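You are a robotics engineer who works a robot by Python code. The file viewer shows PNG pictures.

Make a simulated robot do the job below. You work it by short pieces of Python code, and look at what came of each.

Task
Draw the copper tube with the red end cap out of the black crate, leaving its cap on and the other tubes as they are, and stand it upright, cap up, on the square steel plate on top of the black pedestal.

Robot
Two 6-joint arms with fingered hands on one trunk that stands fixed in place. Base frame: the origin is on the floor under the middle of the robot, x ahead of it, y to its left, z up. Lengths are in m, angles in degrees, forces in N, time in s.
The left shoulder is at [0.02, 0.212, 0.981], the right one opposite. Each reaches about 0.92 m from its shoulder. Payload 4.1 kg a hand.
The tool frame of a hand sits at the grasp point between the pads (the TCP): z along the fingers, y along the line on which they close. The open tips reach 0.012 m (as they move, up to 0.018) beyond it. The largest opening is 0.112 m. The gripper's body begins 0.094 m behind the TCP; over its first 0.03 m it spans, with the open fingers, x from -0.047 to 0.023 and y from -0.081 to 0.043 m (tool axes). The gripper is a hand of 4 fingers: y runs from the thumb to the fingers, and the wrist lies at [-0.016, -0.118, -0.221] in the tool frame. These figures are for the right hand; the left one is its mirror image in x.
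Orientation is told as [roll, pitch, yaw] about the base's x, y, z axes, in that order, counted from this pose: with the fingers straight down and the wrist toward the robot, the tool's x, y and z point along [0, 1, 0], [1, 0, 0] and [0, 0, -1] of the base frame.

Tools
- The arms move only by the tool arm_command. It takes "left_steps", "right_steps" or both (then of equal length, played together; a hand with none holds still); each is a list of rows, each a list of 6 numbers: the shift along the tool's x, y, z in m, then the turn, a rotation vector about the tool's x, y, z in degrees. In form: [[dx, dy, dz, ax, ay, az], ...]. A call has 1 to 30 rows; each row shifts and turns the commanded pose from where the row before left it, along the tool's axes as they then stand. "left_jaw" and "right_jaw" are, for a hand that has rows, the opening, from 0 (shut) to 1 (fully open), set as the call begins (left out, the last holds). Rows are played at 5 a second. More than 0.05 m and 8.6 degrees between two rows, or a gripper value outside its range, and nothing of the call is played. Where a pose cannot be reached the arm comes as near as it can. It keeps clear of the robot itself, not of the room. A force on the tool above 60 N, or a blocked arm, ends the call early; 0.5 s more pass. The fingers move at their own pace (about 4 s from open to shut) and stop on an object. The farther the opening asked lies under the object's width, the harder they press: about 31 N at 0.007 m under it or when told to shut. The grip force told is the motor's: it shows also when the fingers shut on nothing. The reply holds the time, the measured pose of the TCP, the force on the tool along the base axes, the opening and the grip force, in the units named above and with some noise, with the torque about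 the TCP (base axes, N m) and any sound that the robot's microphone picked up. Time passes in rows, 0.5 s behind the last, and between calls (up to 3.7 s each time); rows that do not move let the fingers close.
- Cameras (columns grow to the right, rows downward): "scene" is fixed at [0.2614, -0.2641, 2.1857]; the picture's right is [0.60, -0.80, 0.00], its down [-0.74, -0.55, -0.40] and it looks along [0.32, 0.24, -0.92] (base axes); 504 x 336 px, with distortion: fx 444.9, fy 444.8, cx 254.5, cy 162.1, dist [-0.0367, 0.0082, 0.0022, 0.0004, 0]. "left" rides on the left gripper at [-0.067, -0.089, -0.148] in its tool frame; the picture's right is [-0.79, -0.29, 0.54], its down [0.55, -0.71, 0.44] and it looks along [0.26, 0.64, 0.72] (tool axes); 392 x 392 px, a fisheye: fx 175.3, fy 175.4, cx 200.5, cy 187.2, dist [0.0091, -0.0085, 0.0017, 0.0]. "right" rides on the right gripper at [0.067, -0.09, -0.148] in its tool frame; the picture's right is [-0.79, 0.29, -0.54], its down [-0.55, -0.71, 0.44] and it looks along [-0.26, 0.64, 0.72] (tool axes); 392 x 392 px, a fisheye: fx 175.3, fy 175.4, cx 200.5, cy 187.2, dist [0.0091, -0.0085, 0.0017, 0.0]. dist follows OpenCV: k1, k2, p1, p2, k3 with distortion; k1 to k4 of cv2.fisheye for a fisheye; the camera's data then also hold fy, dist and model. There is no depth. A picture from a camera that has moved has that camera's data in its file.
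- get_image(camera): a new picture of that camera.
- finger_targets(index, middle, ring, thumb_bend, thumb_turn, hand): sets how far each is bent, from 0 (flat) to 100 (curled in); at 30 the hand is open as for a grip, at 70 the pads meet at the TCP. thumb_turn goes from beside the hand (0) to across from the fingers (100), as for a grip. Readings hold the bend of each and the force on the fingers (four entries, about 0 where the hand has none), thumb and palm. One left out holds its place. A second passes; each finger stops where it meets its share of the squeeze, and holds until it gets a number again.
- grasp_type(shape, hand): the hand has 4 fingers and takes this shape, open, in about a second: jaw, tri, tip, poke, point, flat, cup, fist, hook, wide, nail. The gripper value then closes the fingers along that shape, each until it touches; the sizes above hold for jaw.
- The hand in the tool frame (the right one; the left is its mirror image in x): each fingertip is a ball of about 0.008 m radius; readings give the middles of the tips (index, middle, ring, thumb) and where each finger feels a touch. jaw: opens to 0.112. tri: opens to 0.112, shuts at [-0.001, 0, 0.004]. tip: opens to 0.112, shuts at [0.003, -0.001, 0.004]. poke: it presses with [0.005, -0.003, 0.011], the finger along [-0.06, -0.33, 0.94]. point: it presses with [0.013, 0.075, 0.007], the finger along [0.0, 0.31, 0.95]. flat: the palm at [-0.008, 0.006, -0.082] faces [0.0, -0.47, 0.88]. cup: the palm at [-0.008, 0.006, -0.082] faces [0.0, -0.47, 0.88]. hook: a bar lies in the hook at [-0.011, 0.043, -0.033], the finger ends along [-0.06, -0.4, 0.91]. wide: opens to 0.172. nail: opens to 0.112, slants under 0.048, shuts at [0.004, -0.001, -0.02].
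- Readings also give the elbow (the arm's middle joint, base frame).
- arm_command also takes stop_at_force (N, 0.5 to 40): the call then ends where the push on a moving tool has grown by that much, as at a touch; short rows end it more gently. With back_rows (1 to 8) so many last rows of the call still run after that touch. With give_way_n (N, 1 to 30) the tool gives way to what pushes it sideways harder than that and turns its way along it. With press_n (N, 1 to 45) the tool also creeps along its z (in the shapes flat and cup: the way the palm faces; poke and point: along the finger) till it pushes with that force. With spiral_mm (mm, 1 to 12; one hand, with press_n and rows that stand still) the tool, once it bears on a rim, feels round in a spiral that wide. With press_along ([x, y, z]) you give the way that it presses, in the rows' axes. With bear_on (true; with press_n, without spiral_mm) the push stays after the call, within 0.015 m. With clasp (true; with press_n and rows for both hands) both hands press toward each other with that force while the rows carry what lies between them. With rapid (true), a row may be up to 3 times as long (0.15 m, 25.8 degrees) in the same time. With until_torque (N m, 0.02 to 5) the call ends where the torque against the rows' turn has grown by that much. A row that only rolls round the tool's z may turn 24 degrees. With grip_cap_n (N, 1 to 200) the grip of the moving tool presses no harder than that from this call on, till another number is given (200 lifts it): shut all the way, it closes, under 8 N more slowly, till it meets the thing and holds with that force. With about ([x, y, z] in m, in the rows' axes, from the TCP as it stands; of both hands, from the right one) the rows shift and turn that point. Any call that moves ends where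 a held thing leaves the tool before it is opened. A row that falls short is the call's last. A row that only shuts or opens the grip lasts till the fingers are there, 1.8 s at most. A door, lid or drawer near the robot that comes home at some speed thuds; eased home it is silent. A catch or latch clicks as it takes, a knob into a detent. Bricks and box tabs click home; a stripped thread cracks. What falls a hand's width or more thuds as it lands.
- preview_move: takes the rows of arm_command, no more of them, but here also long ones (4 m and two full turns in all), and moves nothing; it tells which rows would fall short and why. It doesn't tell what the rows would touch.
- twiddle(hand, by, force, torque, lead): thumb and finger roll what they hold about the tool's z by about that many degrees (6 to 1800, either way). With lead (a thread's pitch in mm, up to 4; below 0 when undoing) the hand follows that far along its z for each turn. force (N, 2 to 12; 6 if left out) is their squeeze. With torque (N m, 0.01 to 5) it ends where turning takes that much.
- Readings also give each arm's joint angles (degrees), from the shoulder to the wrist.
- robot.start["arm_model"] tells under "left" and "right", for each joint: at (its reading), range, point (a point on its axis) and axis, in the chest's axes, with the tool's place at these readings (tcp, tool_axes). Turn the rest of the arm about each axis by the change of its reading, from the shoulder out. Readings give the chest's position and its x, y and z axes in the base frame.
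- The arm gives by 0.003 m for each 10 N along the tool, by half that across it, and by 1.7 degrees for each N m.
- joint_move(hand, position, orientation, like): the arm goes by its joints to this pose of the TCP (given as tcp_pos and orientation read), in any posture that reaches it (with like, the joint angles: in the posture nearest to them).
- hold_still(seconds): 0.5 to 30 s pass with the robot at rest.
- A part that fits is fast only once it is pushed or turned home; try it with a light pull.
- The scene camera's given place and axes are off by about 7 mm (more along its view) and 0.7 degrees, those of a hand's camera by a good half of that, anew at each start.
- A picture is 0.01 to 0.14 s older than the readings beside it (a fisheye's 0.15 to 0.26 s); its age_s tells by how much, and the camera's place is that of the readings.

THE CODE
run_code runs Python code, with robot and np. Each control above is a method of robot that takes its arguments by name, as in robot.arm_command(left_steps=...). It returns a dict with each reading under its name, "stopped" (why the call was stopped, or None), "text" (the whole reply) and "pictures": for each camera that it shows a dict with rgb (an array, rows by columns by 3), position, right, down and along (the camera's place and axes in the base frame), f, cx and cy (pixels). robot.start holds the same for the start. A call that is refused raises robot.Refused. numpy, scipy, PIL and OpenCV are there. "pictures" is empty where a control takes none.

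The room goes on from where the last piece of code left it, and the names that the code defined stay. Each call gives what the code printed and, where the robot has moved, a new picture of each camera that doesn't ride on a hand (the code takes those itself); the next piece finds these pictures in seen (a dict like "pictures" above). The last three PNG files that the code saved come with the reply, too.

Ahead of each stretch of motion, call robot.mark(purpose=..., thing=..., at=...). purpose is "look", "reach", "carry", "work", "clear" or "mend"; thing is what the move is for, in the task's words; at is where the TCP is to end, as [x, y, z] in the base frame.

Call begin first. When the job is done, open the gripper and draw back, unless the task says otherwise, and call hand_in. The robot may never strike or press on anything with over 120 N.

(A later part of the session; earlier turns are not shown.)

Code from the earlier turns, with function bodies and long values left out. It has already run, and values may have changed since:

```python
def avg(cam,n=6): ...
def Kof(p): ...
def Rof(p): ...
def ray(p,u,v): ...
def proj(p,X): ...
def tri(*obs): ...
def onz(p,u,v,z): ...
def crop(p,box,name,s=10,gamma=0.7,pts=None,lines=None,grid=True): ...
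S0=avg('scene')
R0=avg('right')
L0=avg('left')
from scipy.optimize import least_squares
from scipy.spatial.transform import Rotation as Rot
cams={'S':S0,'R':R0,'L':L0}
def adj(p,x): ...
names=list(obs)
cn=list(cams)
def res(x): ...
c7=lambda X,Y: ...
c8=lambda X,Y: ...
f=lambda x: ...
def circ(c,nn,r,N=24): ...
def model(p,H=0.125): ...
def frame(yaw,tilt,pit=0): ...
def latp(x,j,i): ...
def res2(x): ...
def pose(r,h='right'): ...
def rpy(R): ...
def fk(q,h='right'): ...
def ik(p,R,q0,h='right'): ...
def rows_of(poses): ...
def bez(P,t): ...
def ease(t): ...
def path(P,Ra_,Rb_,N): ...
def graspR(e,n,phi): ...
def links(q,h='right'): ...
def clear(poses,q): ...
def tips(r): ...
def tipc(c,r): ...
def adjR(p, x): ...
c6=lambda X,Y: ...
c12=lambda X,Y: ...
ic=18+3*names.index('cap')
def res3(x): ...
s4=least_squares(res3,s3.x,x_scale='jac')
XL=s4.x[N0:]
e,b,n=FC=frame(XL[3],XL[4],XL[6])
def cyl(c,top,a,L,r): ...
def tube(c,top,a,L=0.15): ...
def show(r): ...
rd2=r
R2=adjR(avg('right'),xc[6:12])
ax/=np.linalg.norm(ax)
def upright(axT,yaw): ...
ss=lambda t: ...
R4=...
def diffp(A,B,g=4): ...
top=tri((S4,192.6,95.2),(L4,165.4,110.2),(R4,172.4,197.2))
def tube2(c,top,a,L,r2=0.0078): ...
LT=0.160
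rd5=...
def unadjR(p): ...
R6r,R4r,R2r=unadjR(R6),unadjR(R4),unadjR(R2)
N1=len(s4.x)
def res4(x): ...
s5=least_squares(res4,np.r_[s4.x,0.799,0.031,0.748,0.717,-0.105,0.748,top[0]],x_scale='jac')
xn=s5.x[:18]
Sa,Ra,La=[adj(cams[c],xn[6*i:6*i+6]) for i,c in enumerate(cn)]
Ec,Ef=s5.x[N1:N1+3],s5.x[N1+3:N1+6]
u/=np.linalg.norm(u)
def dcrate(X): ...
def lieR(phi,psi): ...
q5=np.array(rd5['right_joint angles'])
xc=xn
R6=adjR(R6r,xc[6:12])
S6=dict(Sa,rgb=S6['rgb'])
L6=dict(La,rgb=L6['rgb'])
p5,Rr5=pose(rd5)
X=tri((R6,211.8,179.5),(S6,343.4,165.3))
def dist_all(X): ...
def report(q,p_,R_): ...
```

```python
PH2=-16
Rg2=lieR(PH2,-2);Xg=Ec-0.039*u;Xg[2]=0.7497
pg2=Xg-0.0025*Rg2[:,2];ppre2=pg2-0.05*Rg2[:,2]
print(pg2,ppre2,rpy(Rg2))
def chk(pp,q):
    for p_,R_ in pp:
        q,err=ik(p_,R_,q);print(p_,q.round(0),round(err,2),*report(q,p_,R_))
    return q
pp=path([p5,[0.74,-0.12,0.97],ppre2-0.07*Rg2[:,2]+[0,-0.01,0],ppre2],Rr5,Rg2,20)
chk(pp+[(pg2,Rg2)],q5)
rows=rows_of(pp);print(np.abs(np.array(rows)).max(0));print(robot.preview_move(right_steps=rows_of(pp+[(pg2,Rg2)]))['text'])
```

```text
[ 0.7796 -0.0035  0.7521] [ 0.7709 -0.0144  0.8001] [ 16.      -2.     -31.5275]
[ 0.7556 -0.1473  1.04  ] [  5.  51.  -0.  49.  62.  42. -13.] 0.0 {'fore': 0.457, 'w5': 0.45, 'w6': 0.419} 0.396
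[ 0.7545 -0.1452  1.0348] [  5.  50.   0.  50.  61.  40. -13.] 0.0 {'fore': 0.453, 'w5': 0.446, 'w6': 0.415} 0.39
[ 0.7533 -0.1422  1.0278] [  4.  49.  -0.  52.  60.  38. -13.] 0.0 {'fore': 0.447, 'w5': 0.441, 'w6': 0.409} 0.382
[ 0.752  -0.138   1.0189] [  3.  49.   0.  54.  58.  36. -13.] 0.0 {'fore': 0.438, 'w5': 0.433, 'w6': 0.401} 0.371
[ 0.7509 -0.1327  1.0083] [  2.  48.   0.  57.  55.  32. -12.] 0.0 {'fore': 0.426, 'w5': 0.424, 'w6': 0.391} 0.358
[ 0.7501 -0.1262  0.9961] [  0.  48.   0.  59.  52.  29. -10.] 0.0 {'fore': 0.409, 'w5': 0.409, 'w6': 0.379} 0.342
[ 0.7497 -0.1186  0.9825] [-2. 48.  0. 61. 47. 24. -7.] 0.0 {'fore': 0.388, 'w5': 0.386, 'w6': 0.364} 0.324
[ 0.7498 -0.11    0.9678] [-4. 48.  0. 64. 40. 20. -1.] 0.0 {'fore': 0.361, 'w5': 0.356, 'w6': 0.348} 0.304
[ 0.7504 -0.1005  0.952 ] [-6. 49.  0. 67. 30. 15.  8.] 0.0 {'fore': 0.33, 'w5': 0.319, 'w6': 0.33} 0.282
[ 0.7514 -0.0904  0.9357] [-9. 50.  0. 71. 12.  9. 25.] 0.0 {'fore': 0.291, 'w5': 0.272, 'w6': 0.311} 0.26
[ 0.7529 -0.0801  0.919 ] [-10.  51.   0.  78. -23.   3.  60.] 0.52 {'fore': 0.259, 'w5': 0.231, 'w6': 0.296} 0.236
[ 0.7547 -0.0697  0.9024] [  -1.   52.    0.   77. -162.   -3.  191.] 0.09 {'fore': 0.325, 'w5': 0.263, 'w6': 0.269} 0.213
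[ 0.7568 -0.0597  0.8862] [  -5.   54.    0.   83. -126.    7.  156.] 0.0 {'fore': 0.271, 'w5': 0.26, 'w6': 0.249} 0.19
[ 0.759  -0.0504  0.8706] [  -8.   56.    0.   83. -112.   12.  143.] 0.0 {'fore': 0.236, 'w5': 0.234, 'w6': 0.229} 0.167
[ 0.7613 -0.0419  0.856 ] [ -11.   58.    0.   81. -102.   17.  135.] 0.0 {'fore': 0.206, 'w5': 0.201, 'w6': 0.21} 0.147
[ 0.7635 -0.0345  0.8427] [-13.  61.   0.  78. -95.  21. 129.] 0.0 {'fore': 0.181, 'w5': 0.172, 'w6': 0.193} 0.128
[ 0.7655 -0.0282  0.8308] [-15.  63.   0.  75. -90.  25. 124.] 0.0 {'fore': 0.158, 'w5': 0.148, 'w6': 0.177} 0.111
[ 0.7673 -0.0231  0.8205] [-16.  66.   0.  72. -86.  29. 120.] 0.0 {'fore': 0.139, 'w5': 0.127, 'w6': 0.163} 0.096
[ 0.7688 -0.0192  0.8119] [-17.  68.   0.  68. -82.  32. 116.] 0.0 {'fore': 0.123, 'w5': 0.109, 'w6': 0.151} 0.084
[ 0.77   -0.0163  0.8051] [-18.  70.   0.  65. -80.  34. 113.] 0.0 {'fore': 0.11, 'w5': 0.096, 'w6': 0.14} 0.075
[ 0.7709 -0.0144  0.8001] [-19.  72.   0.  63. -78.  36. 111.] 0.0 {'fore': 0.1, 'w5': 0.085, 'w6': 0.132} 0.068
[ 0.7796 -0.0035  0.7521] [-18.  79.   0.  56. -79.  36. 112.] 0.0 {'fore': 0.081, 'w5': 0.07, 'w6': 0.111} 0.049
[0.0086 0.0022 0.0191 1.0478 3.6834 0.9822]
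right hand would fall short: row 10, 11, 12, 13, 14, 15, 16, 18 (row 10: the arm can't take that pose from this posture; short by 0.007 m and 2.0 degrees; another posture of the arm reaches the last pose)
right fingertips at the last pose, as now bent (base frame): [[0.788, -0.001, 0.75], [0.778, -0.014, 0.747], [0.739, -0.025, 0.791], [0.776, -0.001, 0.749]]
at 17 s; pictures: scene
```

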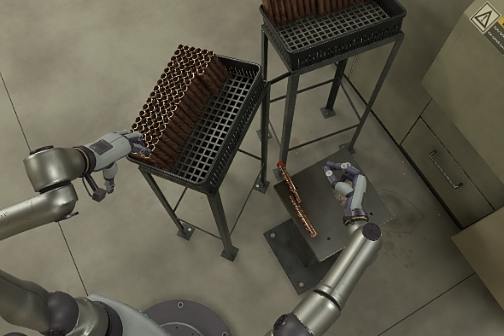

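```python
def ikpos(p,qref,w=np.array([.3,.3,1,.3,1,1.5,1])):
    s=least_squares(lambda q:np.r_[(fk(q)[0]-p)*1e4,(q-qref)*w],qref);return s.x
def jpath(P,qa,qb,N,dq5=-12,tf=lambda t:t):
    out=[];qs=[]
    for t in np.linspace(0,1,N+1):
        s_=ease(t);k=tf(s_);qr=qa+(qb-qa)*k;qr[5]+=dq5*np.sin(np.pi*k)
        p_=bez(P,s_);q=ikpos(p_,qr);out.append((p_,Rot.from_matrix(fk(q)[1]).as_matrix()));qs.append(q)
    return out,qs
qa=ik(p5,Rr5,q5)[0];qb=ik(ppre2,Rg2,np.array([-19,72,0,63,-78,36,111.]))[0]
pp,qs=jpath([p5,[0.74,-0.12,0.97],ppre2-0.07*Rg2[:,2]+[0,-0.01,0],ppre2],qa,qb,22)
pp[0]=(p5,Rr5);pp[-1]=(ppre2,Rg2)
for (p_,R_),q in zip(pp,qs): print(p_,rpy(R_).round(0),q.round(0),*report(q,p_,R_))
rows=rows_of(pp);print(np.abs(np.array(rows)).max(0));print(robot.preview_move(right_steps=rows_of(pp+[(pg2,Rg2)]))['text'])
```

```text
[ 0.7556 -0.1473  1.04  ] [ 73.  -1. -10.] [  5.  51.  -0.  49.  62.  42. -13.] {'fore': 0.457, 'w5': 0.45, 'w6': 0.419} 0.396
[ 0.7546 -0.1454  1.0354] [ 71.   0. -11.] [  5.  50.  -0.  49.  59.  41. -10.] {'fore': 0.453, 'w5': 0.45, 'w6': 0.417} 0.392
[ 0.7535 -0.1428  1.0292] [ 70.   2. -11.] [ 4. 50. -0. 50. 55. 40. -7.] {'fore': 0.446, 'w5': 0.449, 'w6': 0.413} 0.387
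[ 0.7523 -0.1393  1.0215] [ 67.   4. -12.] [ 2. 50.  0. 51. 50. 39. -2.] {'fore': 0.437, 'w5': 0.442, 'w6': 0.407} 0.379
[ 0.7513 -0.1348  1.0123] [ 65.   6. -12.] [ 1. 50. -0. 52. 45. 37.  2.] {'fore': 0.425, 'w5': 0.426, 'w6': 0.4} 0.37
[ 0.7504 -0.1293  1.0019] [ 62.   8. -13.] [-1. 50. -0. 53. 38. 35.  8.] {'fore': 0.411, 'w5': 0.407, 'w6': 0.391} 0.358
[ 0.7499 -0.1229  0.9901] [ 58.   9. -15.] [-3. 50.  0. 54. 32. 33. 14.] {'fore': 0.392, 'w5': 0.384, 'w6': 0.38} 0.344
[ 0.7497 -0.1156  0.9773] [ 55.  10. -16.] [-4. 50.  0. 56. 24. 32. 21.] {'fore': 0.371, 'w5': 0.359, 'w6': 0.367} 0.327
[ 0.7499 -0.1075  0.9636] [ 51.  11. -17.] [-6. 51.  0. 57. 17. 30. 27.] {'fore': 0.347, 'w5': 0.332, 'w6': 0.352} 0.31
[ 0.7505 -0.0987  0.9491] [ 48.  12. -19.] [-8. 52. -0. 58.  9. 29. 34.] {'fore': 0.323, 'w5': 0.304, 'w6': 0.337} 0.29
[ 0.7515 -0.0895  0.9342] [ 44.  12. -20.] [-10.  54.  -0.  59.   0.  28.  42.] {'fore': 0.298, 'w5': 0.276, 'w6': 0.32} 0.27
[ 0.7529 -0.0801  0.919 ] [ 41.  13. -21.] [-11.  55.  -0.  60.  -8.  27.  49.] {'fore': 0.273, 'w5': 0.248, 'w6': 0.302} 0.249
[ 0.7545 -0.0707  0.9039] [ 37.  12. -22.] [-12.  57.   0.  60. -16.  27.  56.] {'fore': 0.25, 'w5': 0.222, 'w6': 0.284} 0.228
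[ 0.7564 -0.0615  0.8891] [ 34.  12. -24.] [-14.  59.   0.  61. -24.  27.  64.] {'fore': 0.227, 'w5': 0.198, 'w6': 0.266} 0.207
[ 0.7584 -0.0528  0.8748] [ 31.  11. -25.] [-15.  61.  -0.  61. -32.  28.  71.] {'fore': 0.205, 'w5': 0.177, 'w6': 0.247} 0.186
[ 0.7604 -0.0449  0.8612] [ 28.  10. -26.] [-16.  63.  -0.  61. -40.  29.  77.] {'fore': 0.185, 'w5': 0.158, 'w6': 0.228} 0.165
[ 0.7625 -0.0377  0.8486] [ 25.   8. -27.] [-17.  64.  -0.  61. -47.  30.  84.] {'fore': 0.167, 'w5': 0.141, 'w6': 0.21} 0.145
[ 0.7644 -0.0315  0.8371] [ 22.   6. -28.] [-17.  66.  -0.  61. -54.  31.  90.] {'fore': 0.15, 'w5': 0.126, 'w6': 0.193} 0.127
[ 0.7662 -0.0262  0.8269] [ 20.   5. -29.] [-18.  68.  -0.  62. -60.  32.  96.] {'fore': 0.135, 'w5': 0.113, 'w6': 0.178} 0.11
[ 0.7677 -0.0219  0.818 ] [ 19.   3. -30.] [-18.  69.  -0.  62. -66.  34. 101.] {'fore': 0.123, 'w5': 0.103, 'w6': 0.164} 0.096
[ 0.7691 -0.0186  0.8106] [ 17.   1. -31.] [-19.  70.  -0.  62. -71.  35. 105.] {'fore': 0.113, 'w5': 0.095, 'w6': 0.151} 0.084
[ 0.7701 -0.0161  0.8046] [ 17.  -1. -31.] [-19.  71.   0.  62. -75.  36. 108.] {'fore': 0.106, 'w5': 0.089, 'w6': 0.14} 0.075
[ 0.7709 -0.0144  0.8001] [ 16.  -2. -32.] [-19.  72.   0.  63. -78.  36. 111.] {'fore': 0.1, 'w5': 0.085, 'w6': 0.132} 0.068
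[0.0076 0.0016 0.0176 2.127  3.2968 2.0993]
every row is in reach
right fingertips at the last pose, as now bent (base frame): [[0.788, -0.001, 0.75], [0.777, -0.014, 0.747], [0.739, -0.025, 0.791], [0.776, -0.001, 0.749]]
at 17 s; pictures: scene
```

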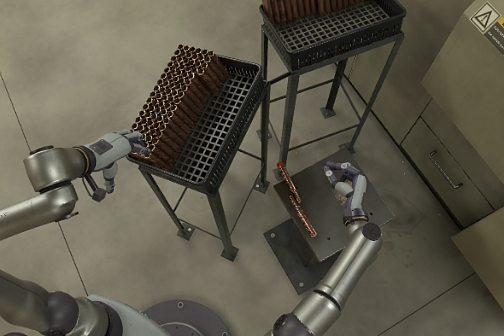

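```python
ppA=pp
axT2=Rg2.T@u;capT2=Rg2.T@(np.r_[Ec[:2],0.7497]-pg2);footT2=capT2-0.16*axT2
spot=np.array([0.762,-0.207,0.7386]);Rp2=upright(axT2,-20);ph2=spot+[0,0,0.018]-Rp2@footT2
qg2=ik(pg2,Rg2,qb)[0];qp2,err=ik(ph2,Rp2,np.array([24,78,0,43,109,63,-44.]));print(qp2,err)
ppB,qsB=jpath([pg2,pg2+[-0.015,-0.02,0.13],ph2+[-0.01,0.02,0.07],ph2],qg2,qp2,28,dq5=-15)
for (p_,R_),q in zip(ppB,qsB): print(p_,rpy(R_).round(0),q.round(0),(p_+R_@footT2).round(3),report(q,p_,R_)[1])
print(np.linalg.norm(np.array(rows_of(ppB))[:,3:],axis=1).max())
t=robot.preview_move(right_steps=rows_of(ppA[::2]+ppB[::2]+[(ph2-[0,0,0.02],Rp2)]))['text'];print(t)
if t.startswith('every row'):
    robot.mark(purpose='mend',thing='copper tube with the red end cap',at=[float(v) for v in pg2])
    r=robot.arm_command(right_steps=rows_of(ppA),right_jaw=0.40);show(r);rd7=r
    R7r=avg('right',8);R7=adjR(R7r,xc[6:12]);S7=adj(avg('scene',8),xc[:6]);L7=adj(avg('left',8),xc[12:18])
    ul=(Ec-Ef)/np.linalg.norm(Ec-Ef)
    crop(R7,(110,170,270,310),'a.png',7,0.6,lines=tube2(R7,Ec,ul,LT)+tipc(R7,r))
    crop(S7,(200,100,340,245),'b.png',7,0.6,lines=tipc(S7,r))
    crop(L7,(220,90,345,190),'c.png',8,0.6,lines=tipc(L7,r))
```

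```text
[ 22.3806  76.3117  -0.      46.3257 111.2211  63.314  -45.3875] 2.3168446426058232e-07
[ 0.7796 -0.0035  0.7521] [ 16.  -2. -32.] [-18.  79.   0.  56. -79.  36. 112.] [ 0.717 -0.106  0.75 ] 0.049
[ 0.7788 -0.0046  0.7585] [ 16.  -1. -31.] [-18.  78.   0.  56. -76.  35. 109.] [ 0.716 -0.107  0.755] 0.054
[ 0.7779 -0.0063  0.7664] [ 17.   1. -31.] [-18.  77.  -0.  55. -72.  35. 106.] [ 0.715 -0.109  0.762] 0.062
[ 0.7768 -0.0088  0.7755] [ 18.   2. -31.] [-18.  76.   0.  55. -67.  34. 102.] [ 0.714 -0.112  0.769] 0.072
[ 0.7756 -0.0123  0.7857] [ 19.   4. -31.] [-18.  75.  -0.  55. -62.  34.  97.] [ 0.714 -0.115  0.776] 0.085
[ 0.7742 -0.0168  0.7966] [ 21.   6. -30.] [-18.  73.   0.  54. -56.  33.  93.] [ 0.712 -0.119  0.784] 0.1
[ 0.7727 -0.0225  0.8081] [ 23.   8. -30.] [-17.  72.   0.  54. -49.  33.  87.] [ 0.711 -0.125  0.791] 0.117
[ 0.7712 -0.0294  0.8198] [ 25.  11. -29.] [-16.  70.   0.  53. -42.  32.  81.] [ 0.71  -0.131  0.798] 0.137
[ 0.7696 -0.0376  0.8315] [ 28.  13. -28.] [-15.  68.  -0.  53. -35.  32.  75.] [ 0.709 -0.138  0.804] 0.158
[ 0.768  -0.0469  0.843 ] [ 31.  15. -27.] [-14.  67.  -0.  53. -27.  32.  69.] [ 0.708 -0.146  0.81 ] 0.181
[ 0.7665 -0.0574  0.8541] [ 35.  16. -26.] [-12.  65.   0.  52. -19.  32.  62.] [ 0.707 -0.154  0.814] 0.205
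[ 0.7649 -0.0687  0.8644] [ 39.  18. -25.] [-11.  63.  -0.  51. -10.  32.  55.] [ 0.706 -0.163  0.818] 0.229
[ 0.7635 -0.0809  0.8739] [ 43.  19. -23.] [-9. 62.  0. 51. -1. 33. 48.] [ 0.705 -0.171  0.82 ] 0.254
[ 0.7622 -0.0935  0.8823] [ 47.  20. -22.] [-6. 61. -0. 50.  7. 33. 40.] [ 0.704 -0.18   0.822] 0.279
[ 0.761  -0.1064  0.8895] [ 52.  20. -20.] [-4. 60.  0. 49. 16. 35. 33.] [ 0.705 -0.188  0.822] 0.303
[ 0.76   -0.1193  0.8954] [ 56.  21. -18.] [-1. 60. -0. 49. 25. 36. 26.] [ 0.705 -0.196  0.821] 0.326
[ 0.7591 -0.1319  0.9   ] [ 61.  20. -16.] [ 2. 60. -0. 48. 34. 38. 19.] [ 0.707 -0.203  0.818] 0.347
[ 0.7585 -0.144   0.9032] [ 66.  19. -15.] [ 5. 60. -0. 47. 42. 40. 12.] [ 0.709 -0.209  0.815] 0.367
[ 0.758  -0.1554  0.905 ] [ 71.  18. -13.] [ 8. 60. -0. 46. 51. 42.  5.] [ 0.713 -0.213  0.81 ] 0.384
[ 0.7578 -0.1658  0.9055] [ 76.  16. -12.] [10. 62. -0. 46. 59. 44. -2.] [ 0.717 -0.216  0.804] 0.398
[ 0.7577 -0.1752  0.9048] [ 81.  14. -11.] [13. 63. -0. 45. 67. 47. -9.] [ 0.721 -0.218  0.798] 0.409
[ 0.7578 -0.1833  0.9029] [ 85.  12. -11.] [ 15.  65.  -0.  45.  74.  50. -15.] [ 0.727 -0.219  0.792] 0.418
[ 0.7581 -0.1903  0.9001] [ 89.  10. -11.] [ 17.  66.  -0.  45.  82.  52. -21.] [ 0.733 -0.218  0.786] 0.423
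[ 0.7585 -0.196   0.8966] [ 93.   7. -12.] [ 19.  68.  -0.  45.  88.  54. -26.] [ 0.739 -0.217  0.78 ] 0.426
[ 0.759  -0.2005  0.8926] [ 97.   5. -13.] [ 20.  70.  -0.  45.  94.  57. -31.] [ 0.744 -0.215  0.774] 0.427
[ 0.7596 -0.2039  0.8884] [100.   3. -15.] [ 21.  72.  -0.  45.  99.  59. -36.] [ 0.75  -0.213  0.769] 0.426
[ 0.7602 -0.2064  0.8842] [102.   2. -17.] [ 22.  74.  -0.  46. 104.  61. -40.] [ 0.755 -0.21   0.764] 0.424
[ 0.7607 -0.2081  0.8803] [104.   1. -18.] [ 22.  75.  -0.  46. 108.  62. -43.] [ 0.759 -0.209  0.76 ] 0.421
[ 0.7612 -0.2093  0.8769] [106.   0. -20.] [ 22.  76.  -0.  46. 111.  63. -45.] [ 0.762 -0.207  0.757] 0.419
4.986284311063644
every row is in reach
right fingertips at the last pose, as now bent (base frame): [[0.767, -0.209, 0.864], [0.766, -0.205, 0.847], [0.727, -0.239, 0.817], [0.758, -0.205, 0.858]]
stopped None
clock: 21.7
right_tcp_pos: [0.773, -0.0154, 0.7996]
right_orientation: [16.3, -2.1, -31.7]
right_force: [-0.3, 0.2, -1.0]
right_moment: [0.01, 0.02, 0.01]
right_finger_gap: 0.0432
right_grasp_force: 0.0
right_shape: tri
right_bend: [54.0, 54.0, 94.0, 55.0, 100.0]
right_finger forces: [0.0, 0.0, 0.0, 0.0, 0.0, 0.0]
right_fingertips: [[0.0092, 0.03, 0.0049], [-0.0104, 0.0296, 0.0042], [-0.0267, -0.021, -0.0452], [-0.0001, -0.0311, 0.0032]]
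right_joint angles: [-18.9, 71.9, 0.0, 62.7, -78.4, 36.2, 111.6]
right_elbow: [0.3642, -0.1287, 1.0985]
right joints allow a turn about the tool's z of: [20.0, -40.0]
at 22 s; pictures: scene, a.png, b.png, c.png
```

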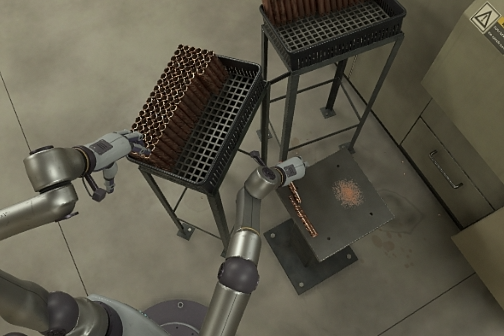

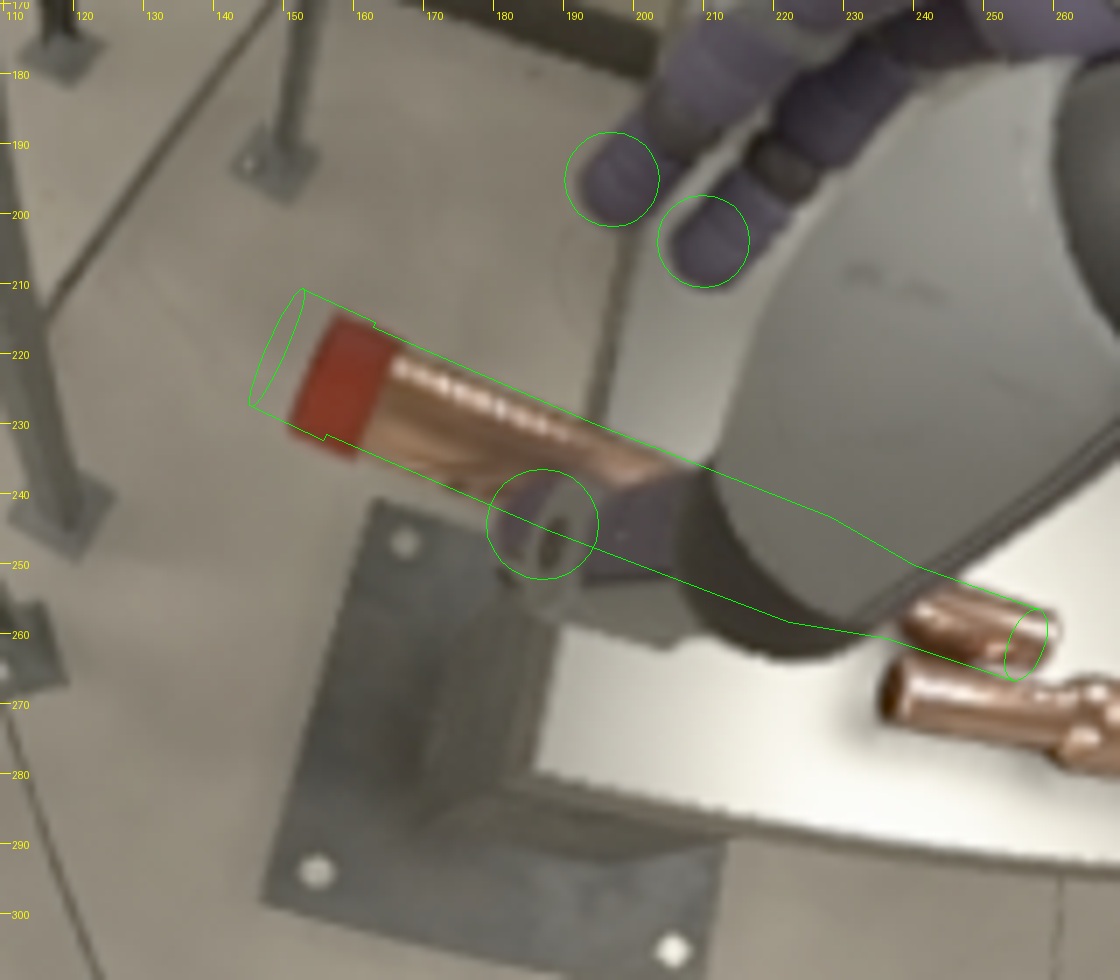

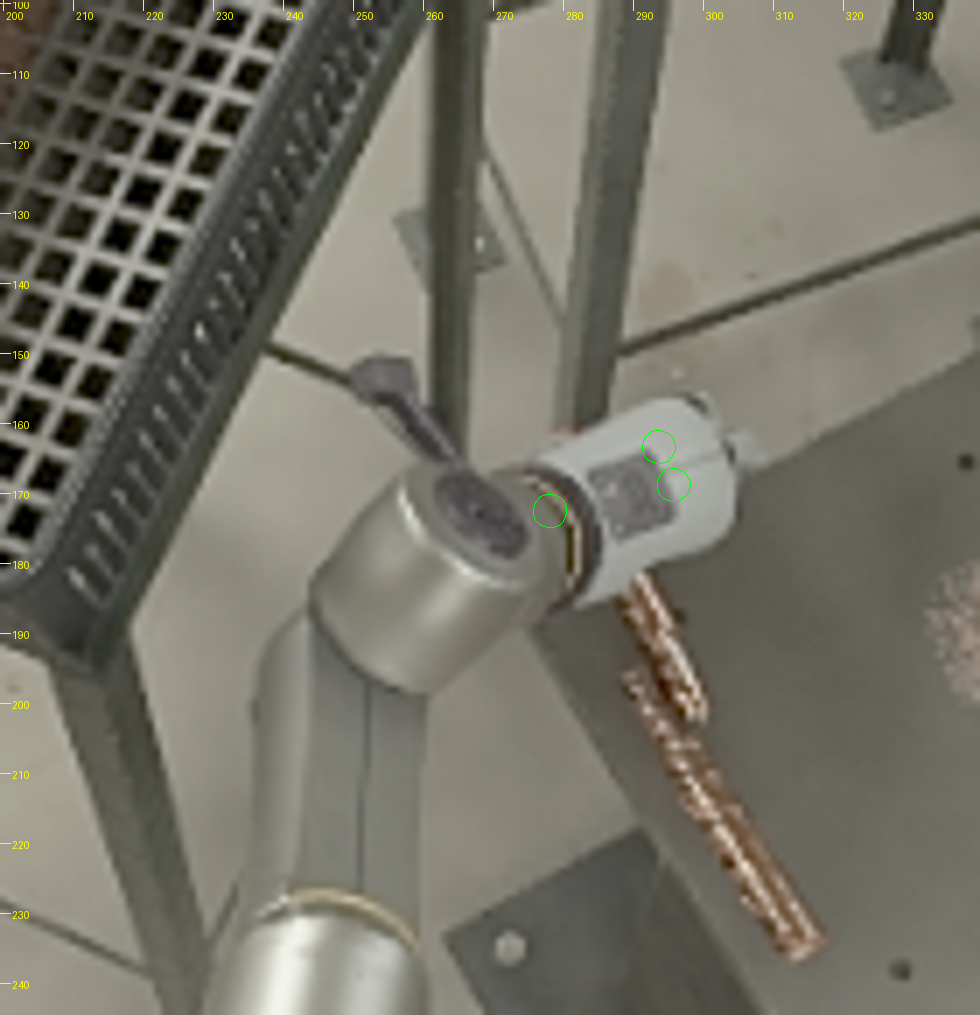

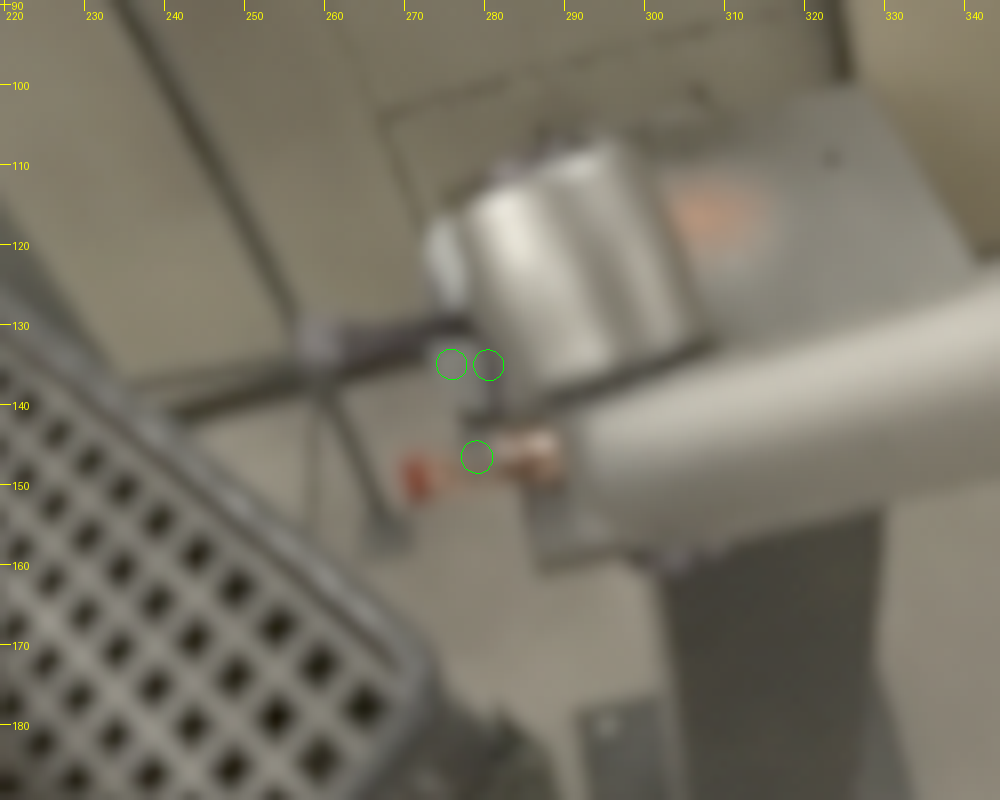

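```python
PT={k:s5.x[18+3*j:21+3*j] for j,k in enumerate(names)}
pr={k:proj(R7,X)[0] for k,X in PT.items()};print(pr)
crop(R7,(0,0,392,392),'a.png',3,0.8,pts=list(pr.values()),grid=False)
crop(R7,(220,190,392,320),'b.png',7,0.9,pts=list(pr.values()))
crop(R7,(135,180,225,315),'c.png',9,0.7,pts=list(pr.values()))
```

```text
{'A': array([229.7475, 166.473 ]), 'B': array([222.9331, 243.9442]), 'C': array([301.2283, 196.4463]), 'D': array([313.6514, 263.2707]), 'nl': array([181.7188, 280.3924]), 'nr': array([329.8968, 294.5164]), 'b_fr': array([210.3231, 260.348 ]), 'b_nr': array([203.9898, 306.1453]), 'b_nl': array([153.2632, 295.0966]), 'b_leg': array([107.725 , 266.1608]), 'cap': array([-266.2083,  155.5432]), 'tfar': array([-71.1063,   1.2138])}
at 22 s; pictures: a.png, b.png, c.png
```

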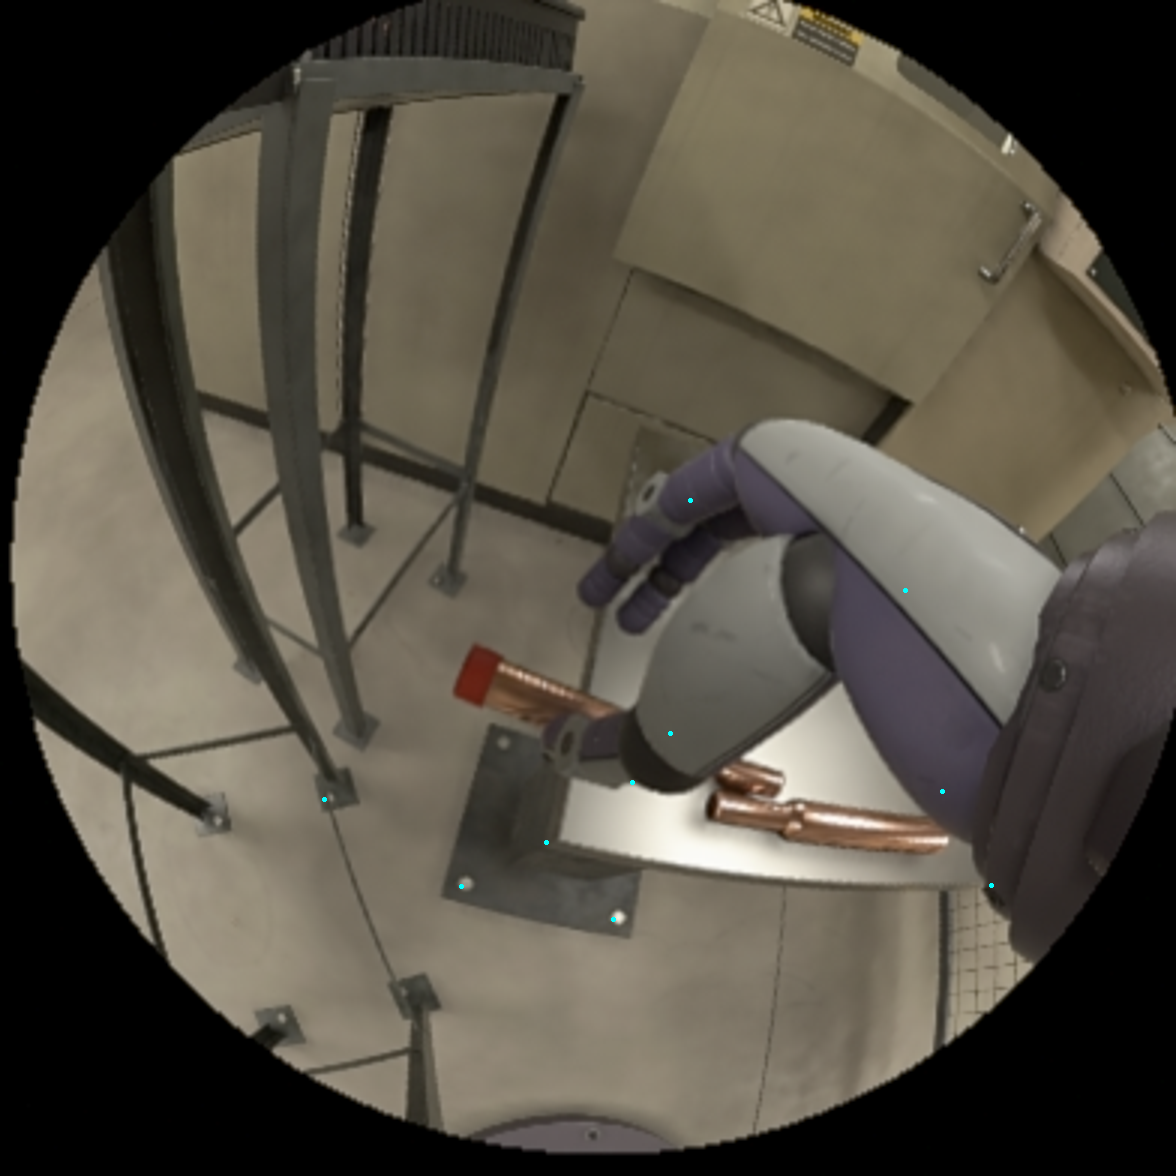

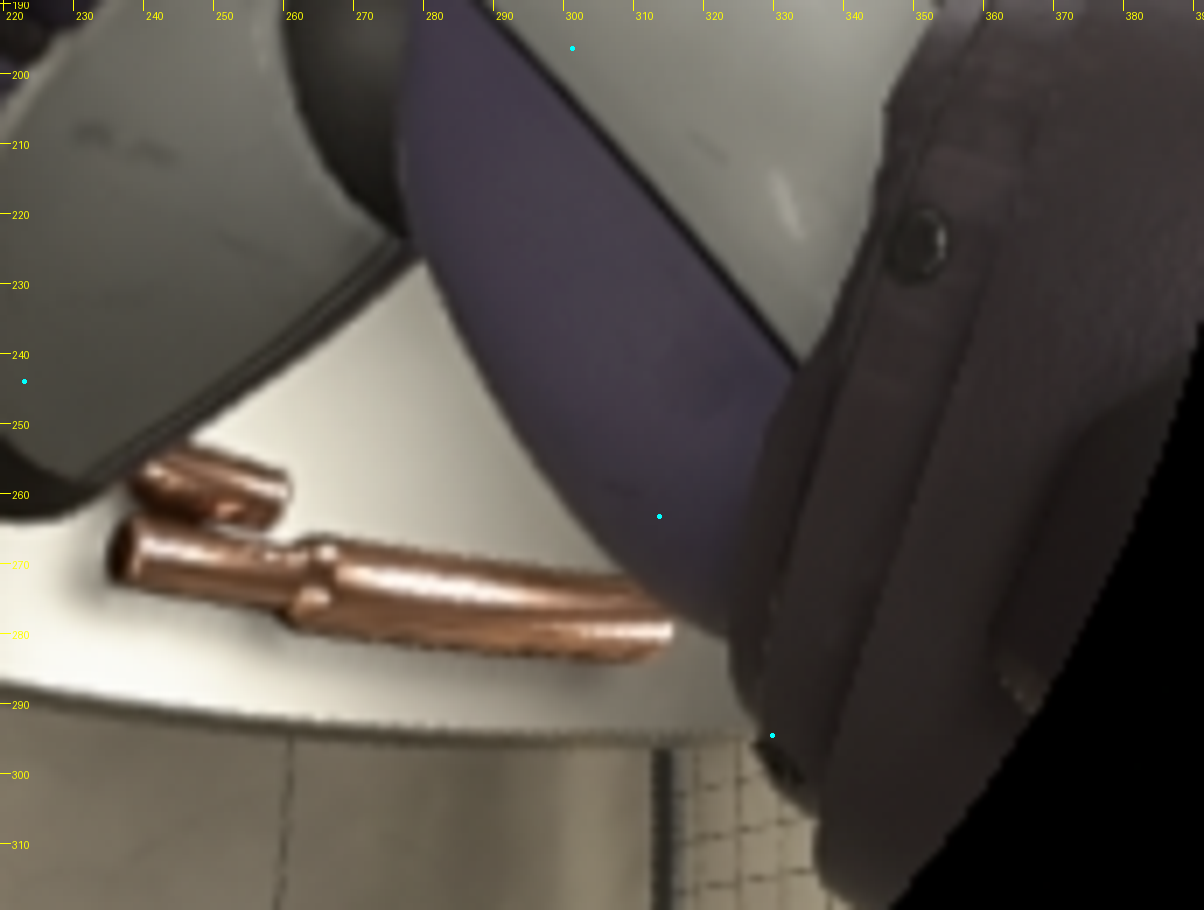

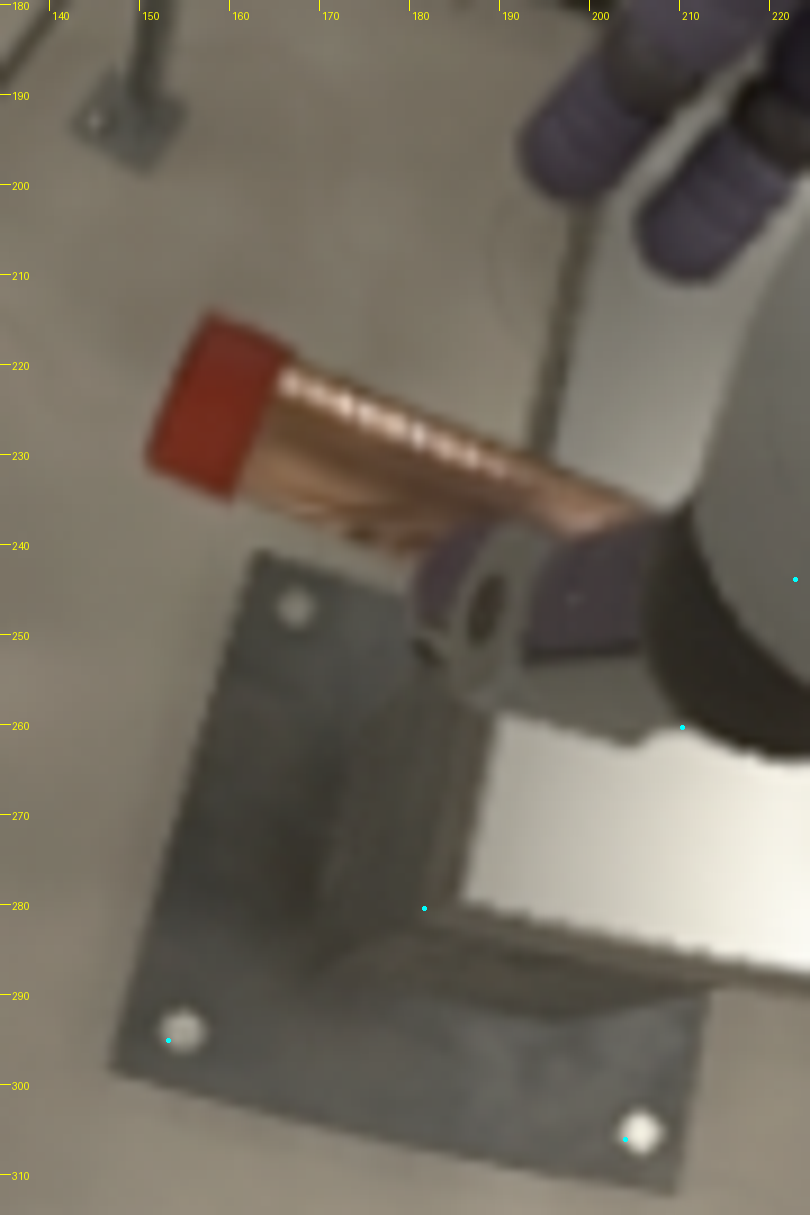

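```python
N2=len(s5.x);p7,Rr7=pose(rd7)
def capw(c,X,a,r):
    w=np.cross(a,X-c['position']);w/=np.linalg.norm(w);P=proj(c,[X+r*w,X-r*w]);return np.linalg.norm(P[0]-P[1])
def res5(x):
    d6,d7=x[N2:N2+6],x[N2+6:N2+12];LN=x[N2+12:N2+15];NL=x[N2+15:N2+18]
    Sx=adj(S0,x[:6]);Rx=adj(R0,x[6:12]);Lx=adj(L0,x[12:18]);R7x=adj(adjR(R7r,x[6:12]),d7);R6x=adjR(R6r,x[6:12]);r=[res4(x[:N2]),d6/0.001,d7[:3]/0.002,d7[3:]/0.005]
    P=lambda k:x[18+3*names.index(k):21+3*names.index(k)]
    E=x[N1:N2].reshape(-1,3);zp=P('B')[2]
    r.append(np.array([E[0][2]-zp-0.011,E[1][2]-zp-0.011,LN[2]-zp-0.011,NL[2]-zp])/0.0004)
    for c,X,uv,w in [(R7x,E[0],(154.2,222.4),.4),(R7x,E[1],(258.3,261.2),.6),(R7x,NL,(185.8,279.8),.4),(R7x,P('b_nl'),(154.8,294),.3),(R7x,P('b_nr'),(205.6,305.2),.3),(R7x,P('b_leg'),(109.7,265.4),.5),
        (R7x,LN,(237.2,268.1),.4),(Sx,LN,(290.4,195.5),.5),(R6x,LN,(244,310.7),.6),(Rx,LN,(147.6,187),.7),(Lx,LN,(298.6,147.8),.8),
        (Sx,NL,(273.1,185.3),.5),(R6x,NL,(222.3,310.5),.7),(Rx,NL,(132.8,179.5),.7),(Lx,NL,(286.4,159.3),.7)]:
        r.append((proj(c,X)[0]-uv)/w)
    return np.concatenate(r)
s6=least_squares(res5,np.r_[s5.x,np.zeros(12),0.721,-0.067,0.75,0.718,0,0.738],x_scale='jac');x=s6.x
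print(s6.cost,s6.fun[-30:],x[:18].reshape(3,6),x[N1:N2].reshape(-1,3),x[N2+6:],x[18:30].reshape(4,3))
def intool(x,X):
    c0=adjR(R7r,x[6:12]);c1=adj(c0,x[N2+6:N2+12]);W=c0['position']+Rof(c0)@(Rof(c1).T@(X-c1['position']));return Rr7.T@(W-p7)
cT=intool(x,x[N1:N1+3]);fT=intool(x,x[N1+3:N1+6]);aT=(cT-fT)/np.linalg.norm(cT-fT);print('tool',cT,fT,aT,np.linalg.norm(cT-fT),cT-0.039*aT,'corner',intool(x,x[N2+15:]))
C=np.linalg.inv(s6.jac.T@s6.jac);J=np.array([(intool(x+1e-6*v,(x+1e-6*v)[N1:N1+3])-cT)/1e-6 for v in np.eye(len(x))]);print(np.sqrt(np.diag(J.T@C@J)))
R7=adjR(R7r,x[6:12]);print(capw(R7,p7+Rr7@cT,Rr7@aT,0.0122))
crop(R7,(135,195,270,290),'a.png',8,0.7,lines=tube2(R7,p7+Rr7@cT,Rr7@aT,np.linalg.norm(cT-fT))+tipc(R7,rd7))
R2n=adjR(R2r,x[6:12]);crop(R2n,(150,180,220,240),'b.png',12,0.7,lines=tube2(R2n,x[ic:ic+3],ax,0.157)+tipc(R2n,rd2))
```

```text
48.56366835082862 [-0.4249 -0.6718 -0.5869  0.8777  0.5251 -0.087   0.1744  0.027  -0.1332
  0.2881 -0.2559  0.4504 -0.0207 -0.1903 -1.2297 -0.3926  0.631  -0.2361
  0.7449  0.8017  0.1258  1.0287  0.1667 -0.812  -1.3939  2.0459  0.9203
 -1.4831 -0.7503 -0.501 ] [[-0.0011  0.0041  0.0002 -0.0015  0.0093 -0.0114]
 [-0.0051 -0.0003  0.0019 -0.0081 -0.0006 -0.0031]
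 [-0.0024 -0.0045  0.0003  0.0048 -0.001  -0.0019]] [[ 0.7968  0.0281  0.7506]
 [ 0.7165 -0.1072  0.7507]
 [ 0.6455  0.2173  1.2192]] [ 0.0019  0.002   0.0005  0.0063  0.0027  0.0001  0.7166 -0.0702  0.7506
  0.718  -0.001   0.7394] [[ 0.9099 -0.1431  0.7396]
 [ 0.7552 -0.0715  0.7396]
 [ 0.826  -0.3253  0.7396]
 [ 0.6708 -0.254   0.7396]]
tool [ 0.0304 -0.0038  0.0598] [-0.1204 -0.0011  0.0151] [ 0.9585 -0.0176  0.2844] 0.15730761763602233 [-0.007  -0.0032  0.0487] corner [-0.0358 -0.0559  0.0502]
[0.0008 0.001  0.0017]
18.470276356108002
at 22 s; pictures: a.png, b.png
```

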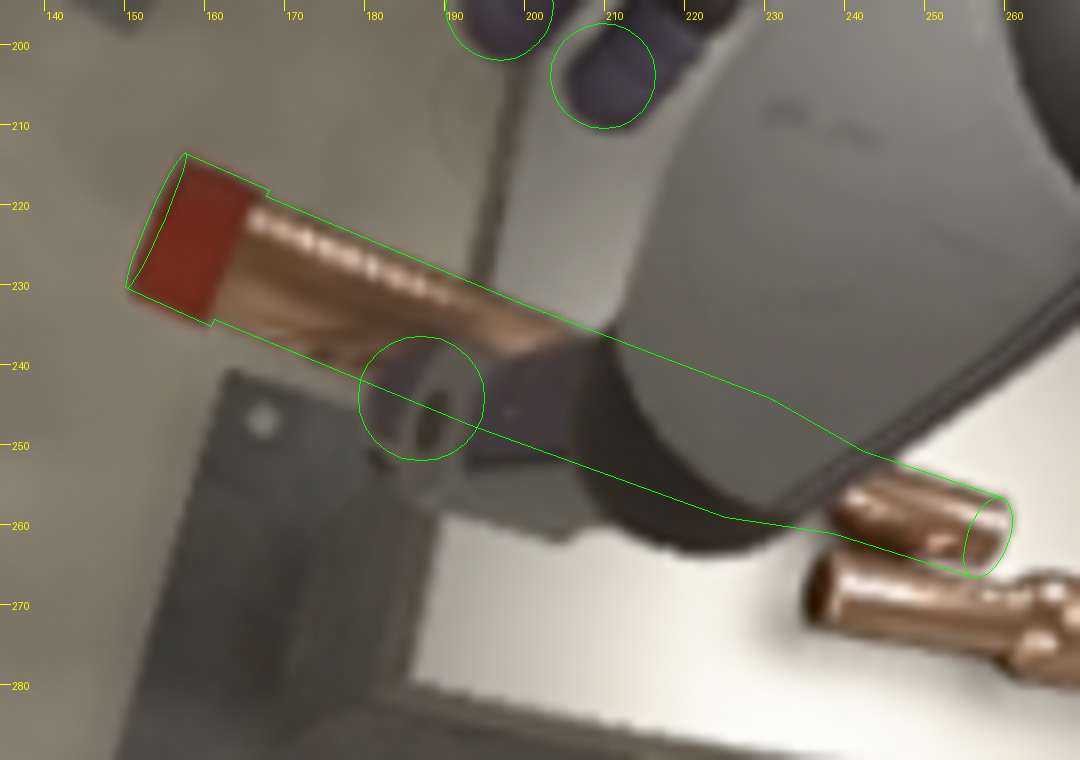

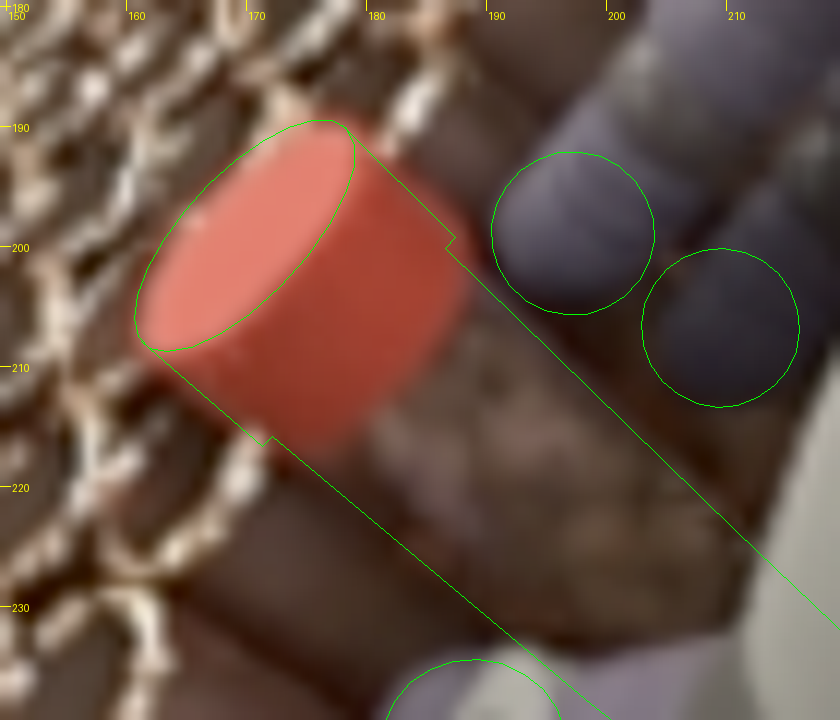

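```python
xc=x[:18].copy();PT={k:x[18+3*j:21+3*j] for j,k in enumerate(names)};LT=0.1575
d=cT-0.036*aT-np.array([0,-0.001,0.002]);print(d)
Rg2=Rr7@Rot.from_euler('z',-1.5,degrees=True).as_matrix();pg2=p7+Rr7@d
pp=path([p7,p7+Rr7@np.array([d[0],d[1],0.018]),pg2],Rr7,Rg2,8)
robot.mark(purpose='mend',thing='copper tube with the red end cap',at=[float(v) for v in pg2])
r=robot.arm_command(right_steps=rows_of(pp),right_jaw=0.34,stop_at_force=3);show(r);rd8=r
R8=adjR(avg('right',8),xc[6:12])
Wc,Wa=p7+Rr7@cT,Rr7@aT
crop(R8,(140,160,290,280),'a.png',8,0.6,lines=tube2(R8,Wc,Wa,LT)+tipc(R8,r))
p8,Rr8=pose(r);print(Rr8.T@(Wc-0.036*Wa-p8),Rr8.T@Wa)
```

```text
[-0.0041 -0.0022  0.0476]
stopped None
clock: 24.1
right_tcp_pos: [0.7759, -0.0061, 0.7536]
right_orientation: [15.9, -2.4, -29.9]
right_force: [0.2, 0.5, 0.7]
right_moment: [0.01, 0.01, -0.03]
right_finger_gap: 0.0361
right_grasp_force: 0.0
right_shape: tri
right_bend: [56.0, 56.0, 94.0, 57.0, 100.0]
right_finger forces: [0.0, 0.1, 0.0, 0.1, 0.1, 0.0]
right_fingertips: [[0.0088, 0.027, 0.0053], [-0.0109, 0.0272, 0.0043], [-0.0267, -0.021, -0.0452], [-0.0004, -0.0268, 0.0029]]
right_joint angles: [-17.4, 77.2, 0.0, 60.0, -83.4, 33.9, 114.8]
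right_elbow: [0.3733, -0.1242, 1.064]
right joints allow a turn about the tool's z of: [10.0, -40.0]
[-0.0003  0.0009  0.0029] [0.9602 0.0138 0.2789]
at 24 s; pictures: scene, a.png
```

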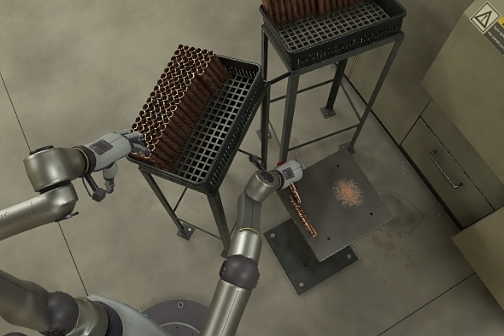

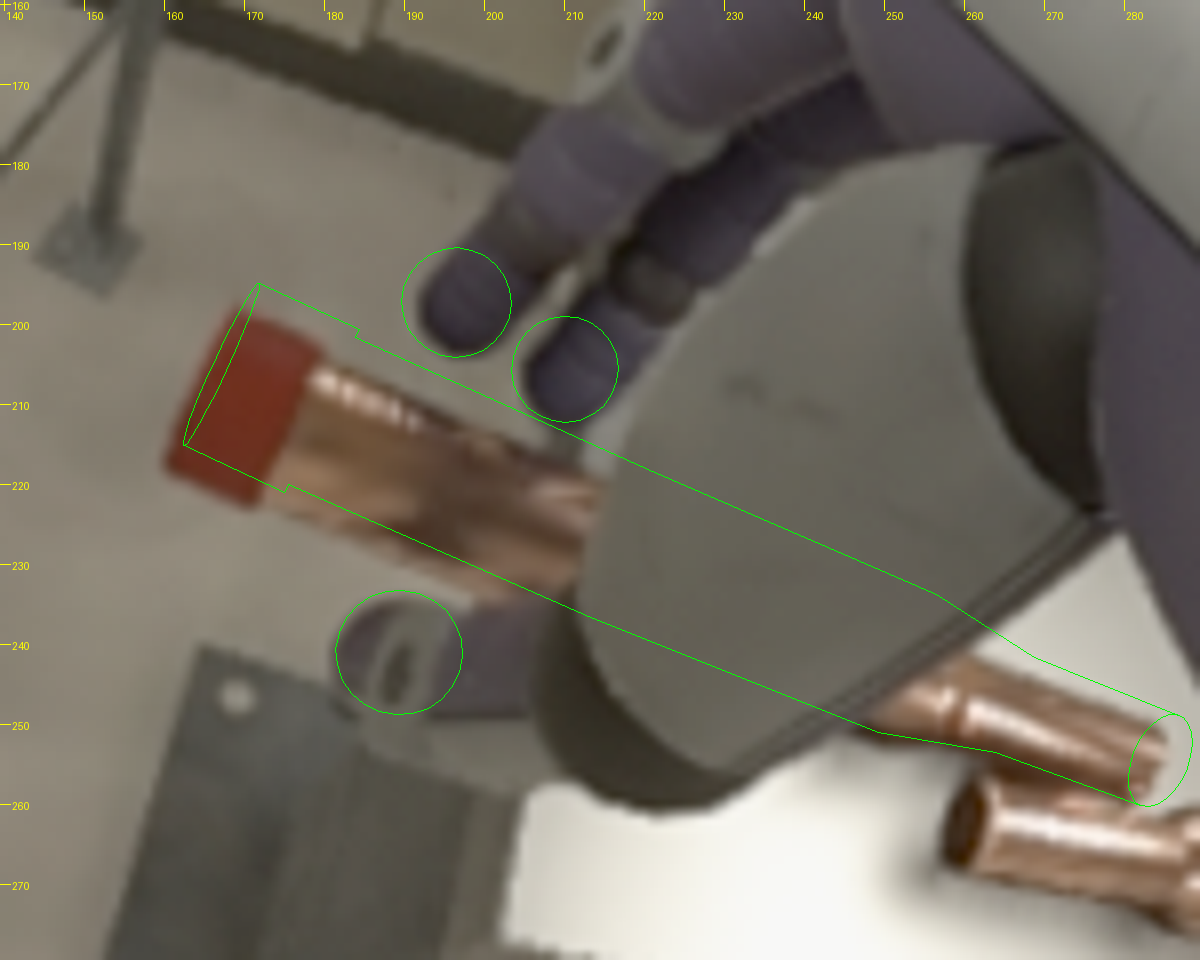

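```python
R7x=adj(adjR(R7r,x[6:12]),x[N2+6:N2+12])
def blob(c,uv,rad=4):
    g=c['rgb'].astype(float).mean(2);u0,v0=uv
    for it in range(4):
        U,V=np.meshgrid(np.arange(round(u0)-rad,round(u0)+rad+1),np.arange(round(v0)-rad,round(v0)+rad+1));w=g[V,U];w=np.maximum(0,w-(w.max()+np.median(w))/2);u0,v0=(U*w).sum()/w.sum(),(V*w).sum()/w.sum()
    return np.array([u0,v0])
F=[]
for uv in [(167.3,246.9),(154.8,294),(205.6,305.2),(109.7,265.4),(145.2,192.9),(72.3,273),(93.7,339),(135.5,331)]:
    u7=blob(R7x,uv,3 if uv[0]>150 else 2);X=onz(R7x,*u7,0.018);pr=proj(R8,X)[0];u8=blob(R8,pr,4 if uv[0]>150 else 2);print(u7,pr,u8-pr);F.append((X,u8))
crop(R8,(90,170,350,330),'a.png',5,0.7,pts=[f[1] for f in F])
crop(R8,(150,185,220,290),'b.png',11,0.7)
crop(R8,(240,230,345,290),'c.png',11,0.9)
```

```text
[167.4182 247.1212] [169.1582 246.2859] [0.018  0.4569]
[154.889 293.91 ] [154.733  294.9044] [0.5121 0.5395]
[205.7395 305.2749] [207.7843 307.9876] [0.4141 0.0516]
[109.963  265.4478] [108.2682 263.5691] [0.4965 1.2544]
[140.4211 194.3684] [142.5015 191.1264] [1.5754 6.8736]
[ 72.3021 273.2298] [ 68.4286 270.3001] [0.404  1.5412]
[ 93.4016 338.685 ] [ 88.2631 339.869 ] [1.4974 1.4694]
[134.     330.2619] [131.5329 332.5356] [1.2517 0.3874]
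at 24 s; pictures: a.png, b.png, c.png
```

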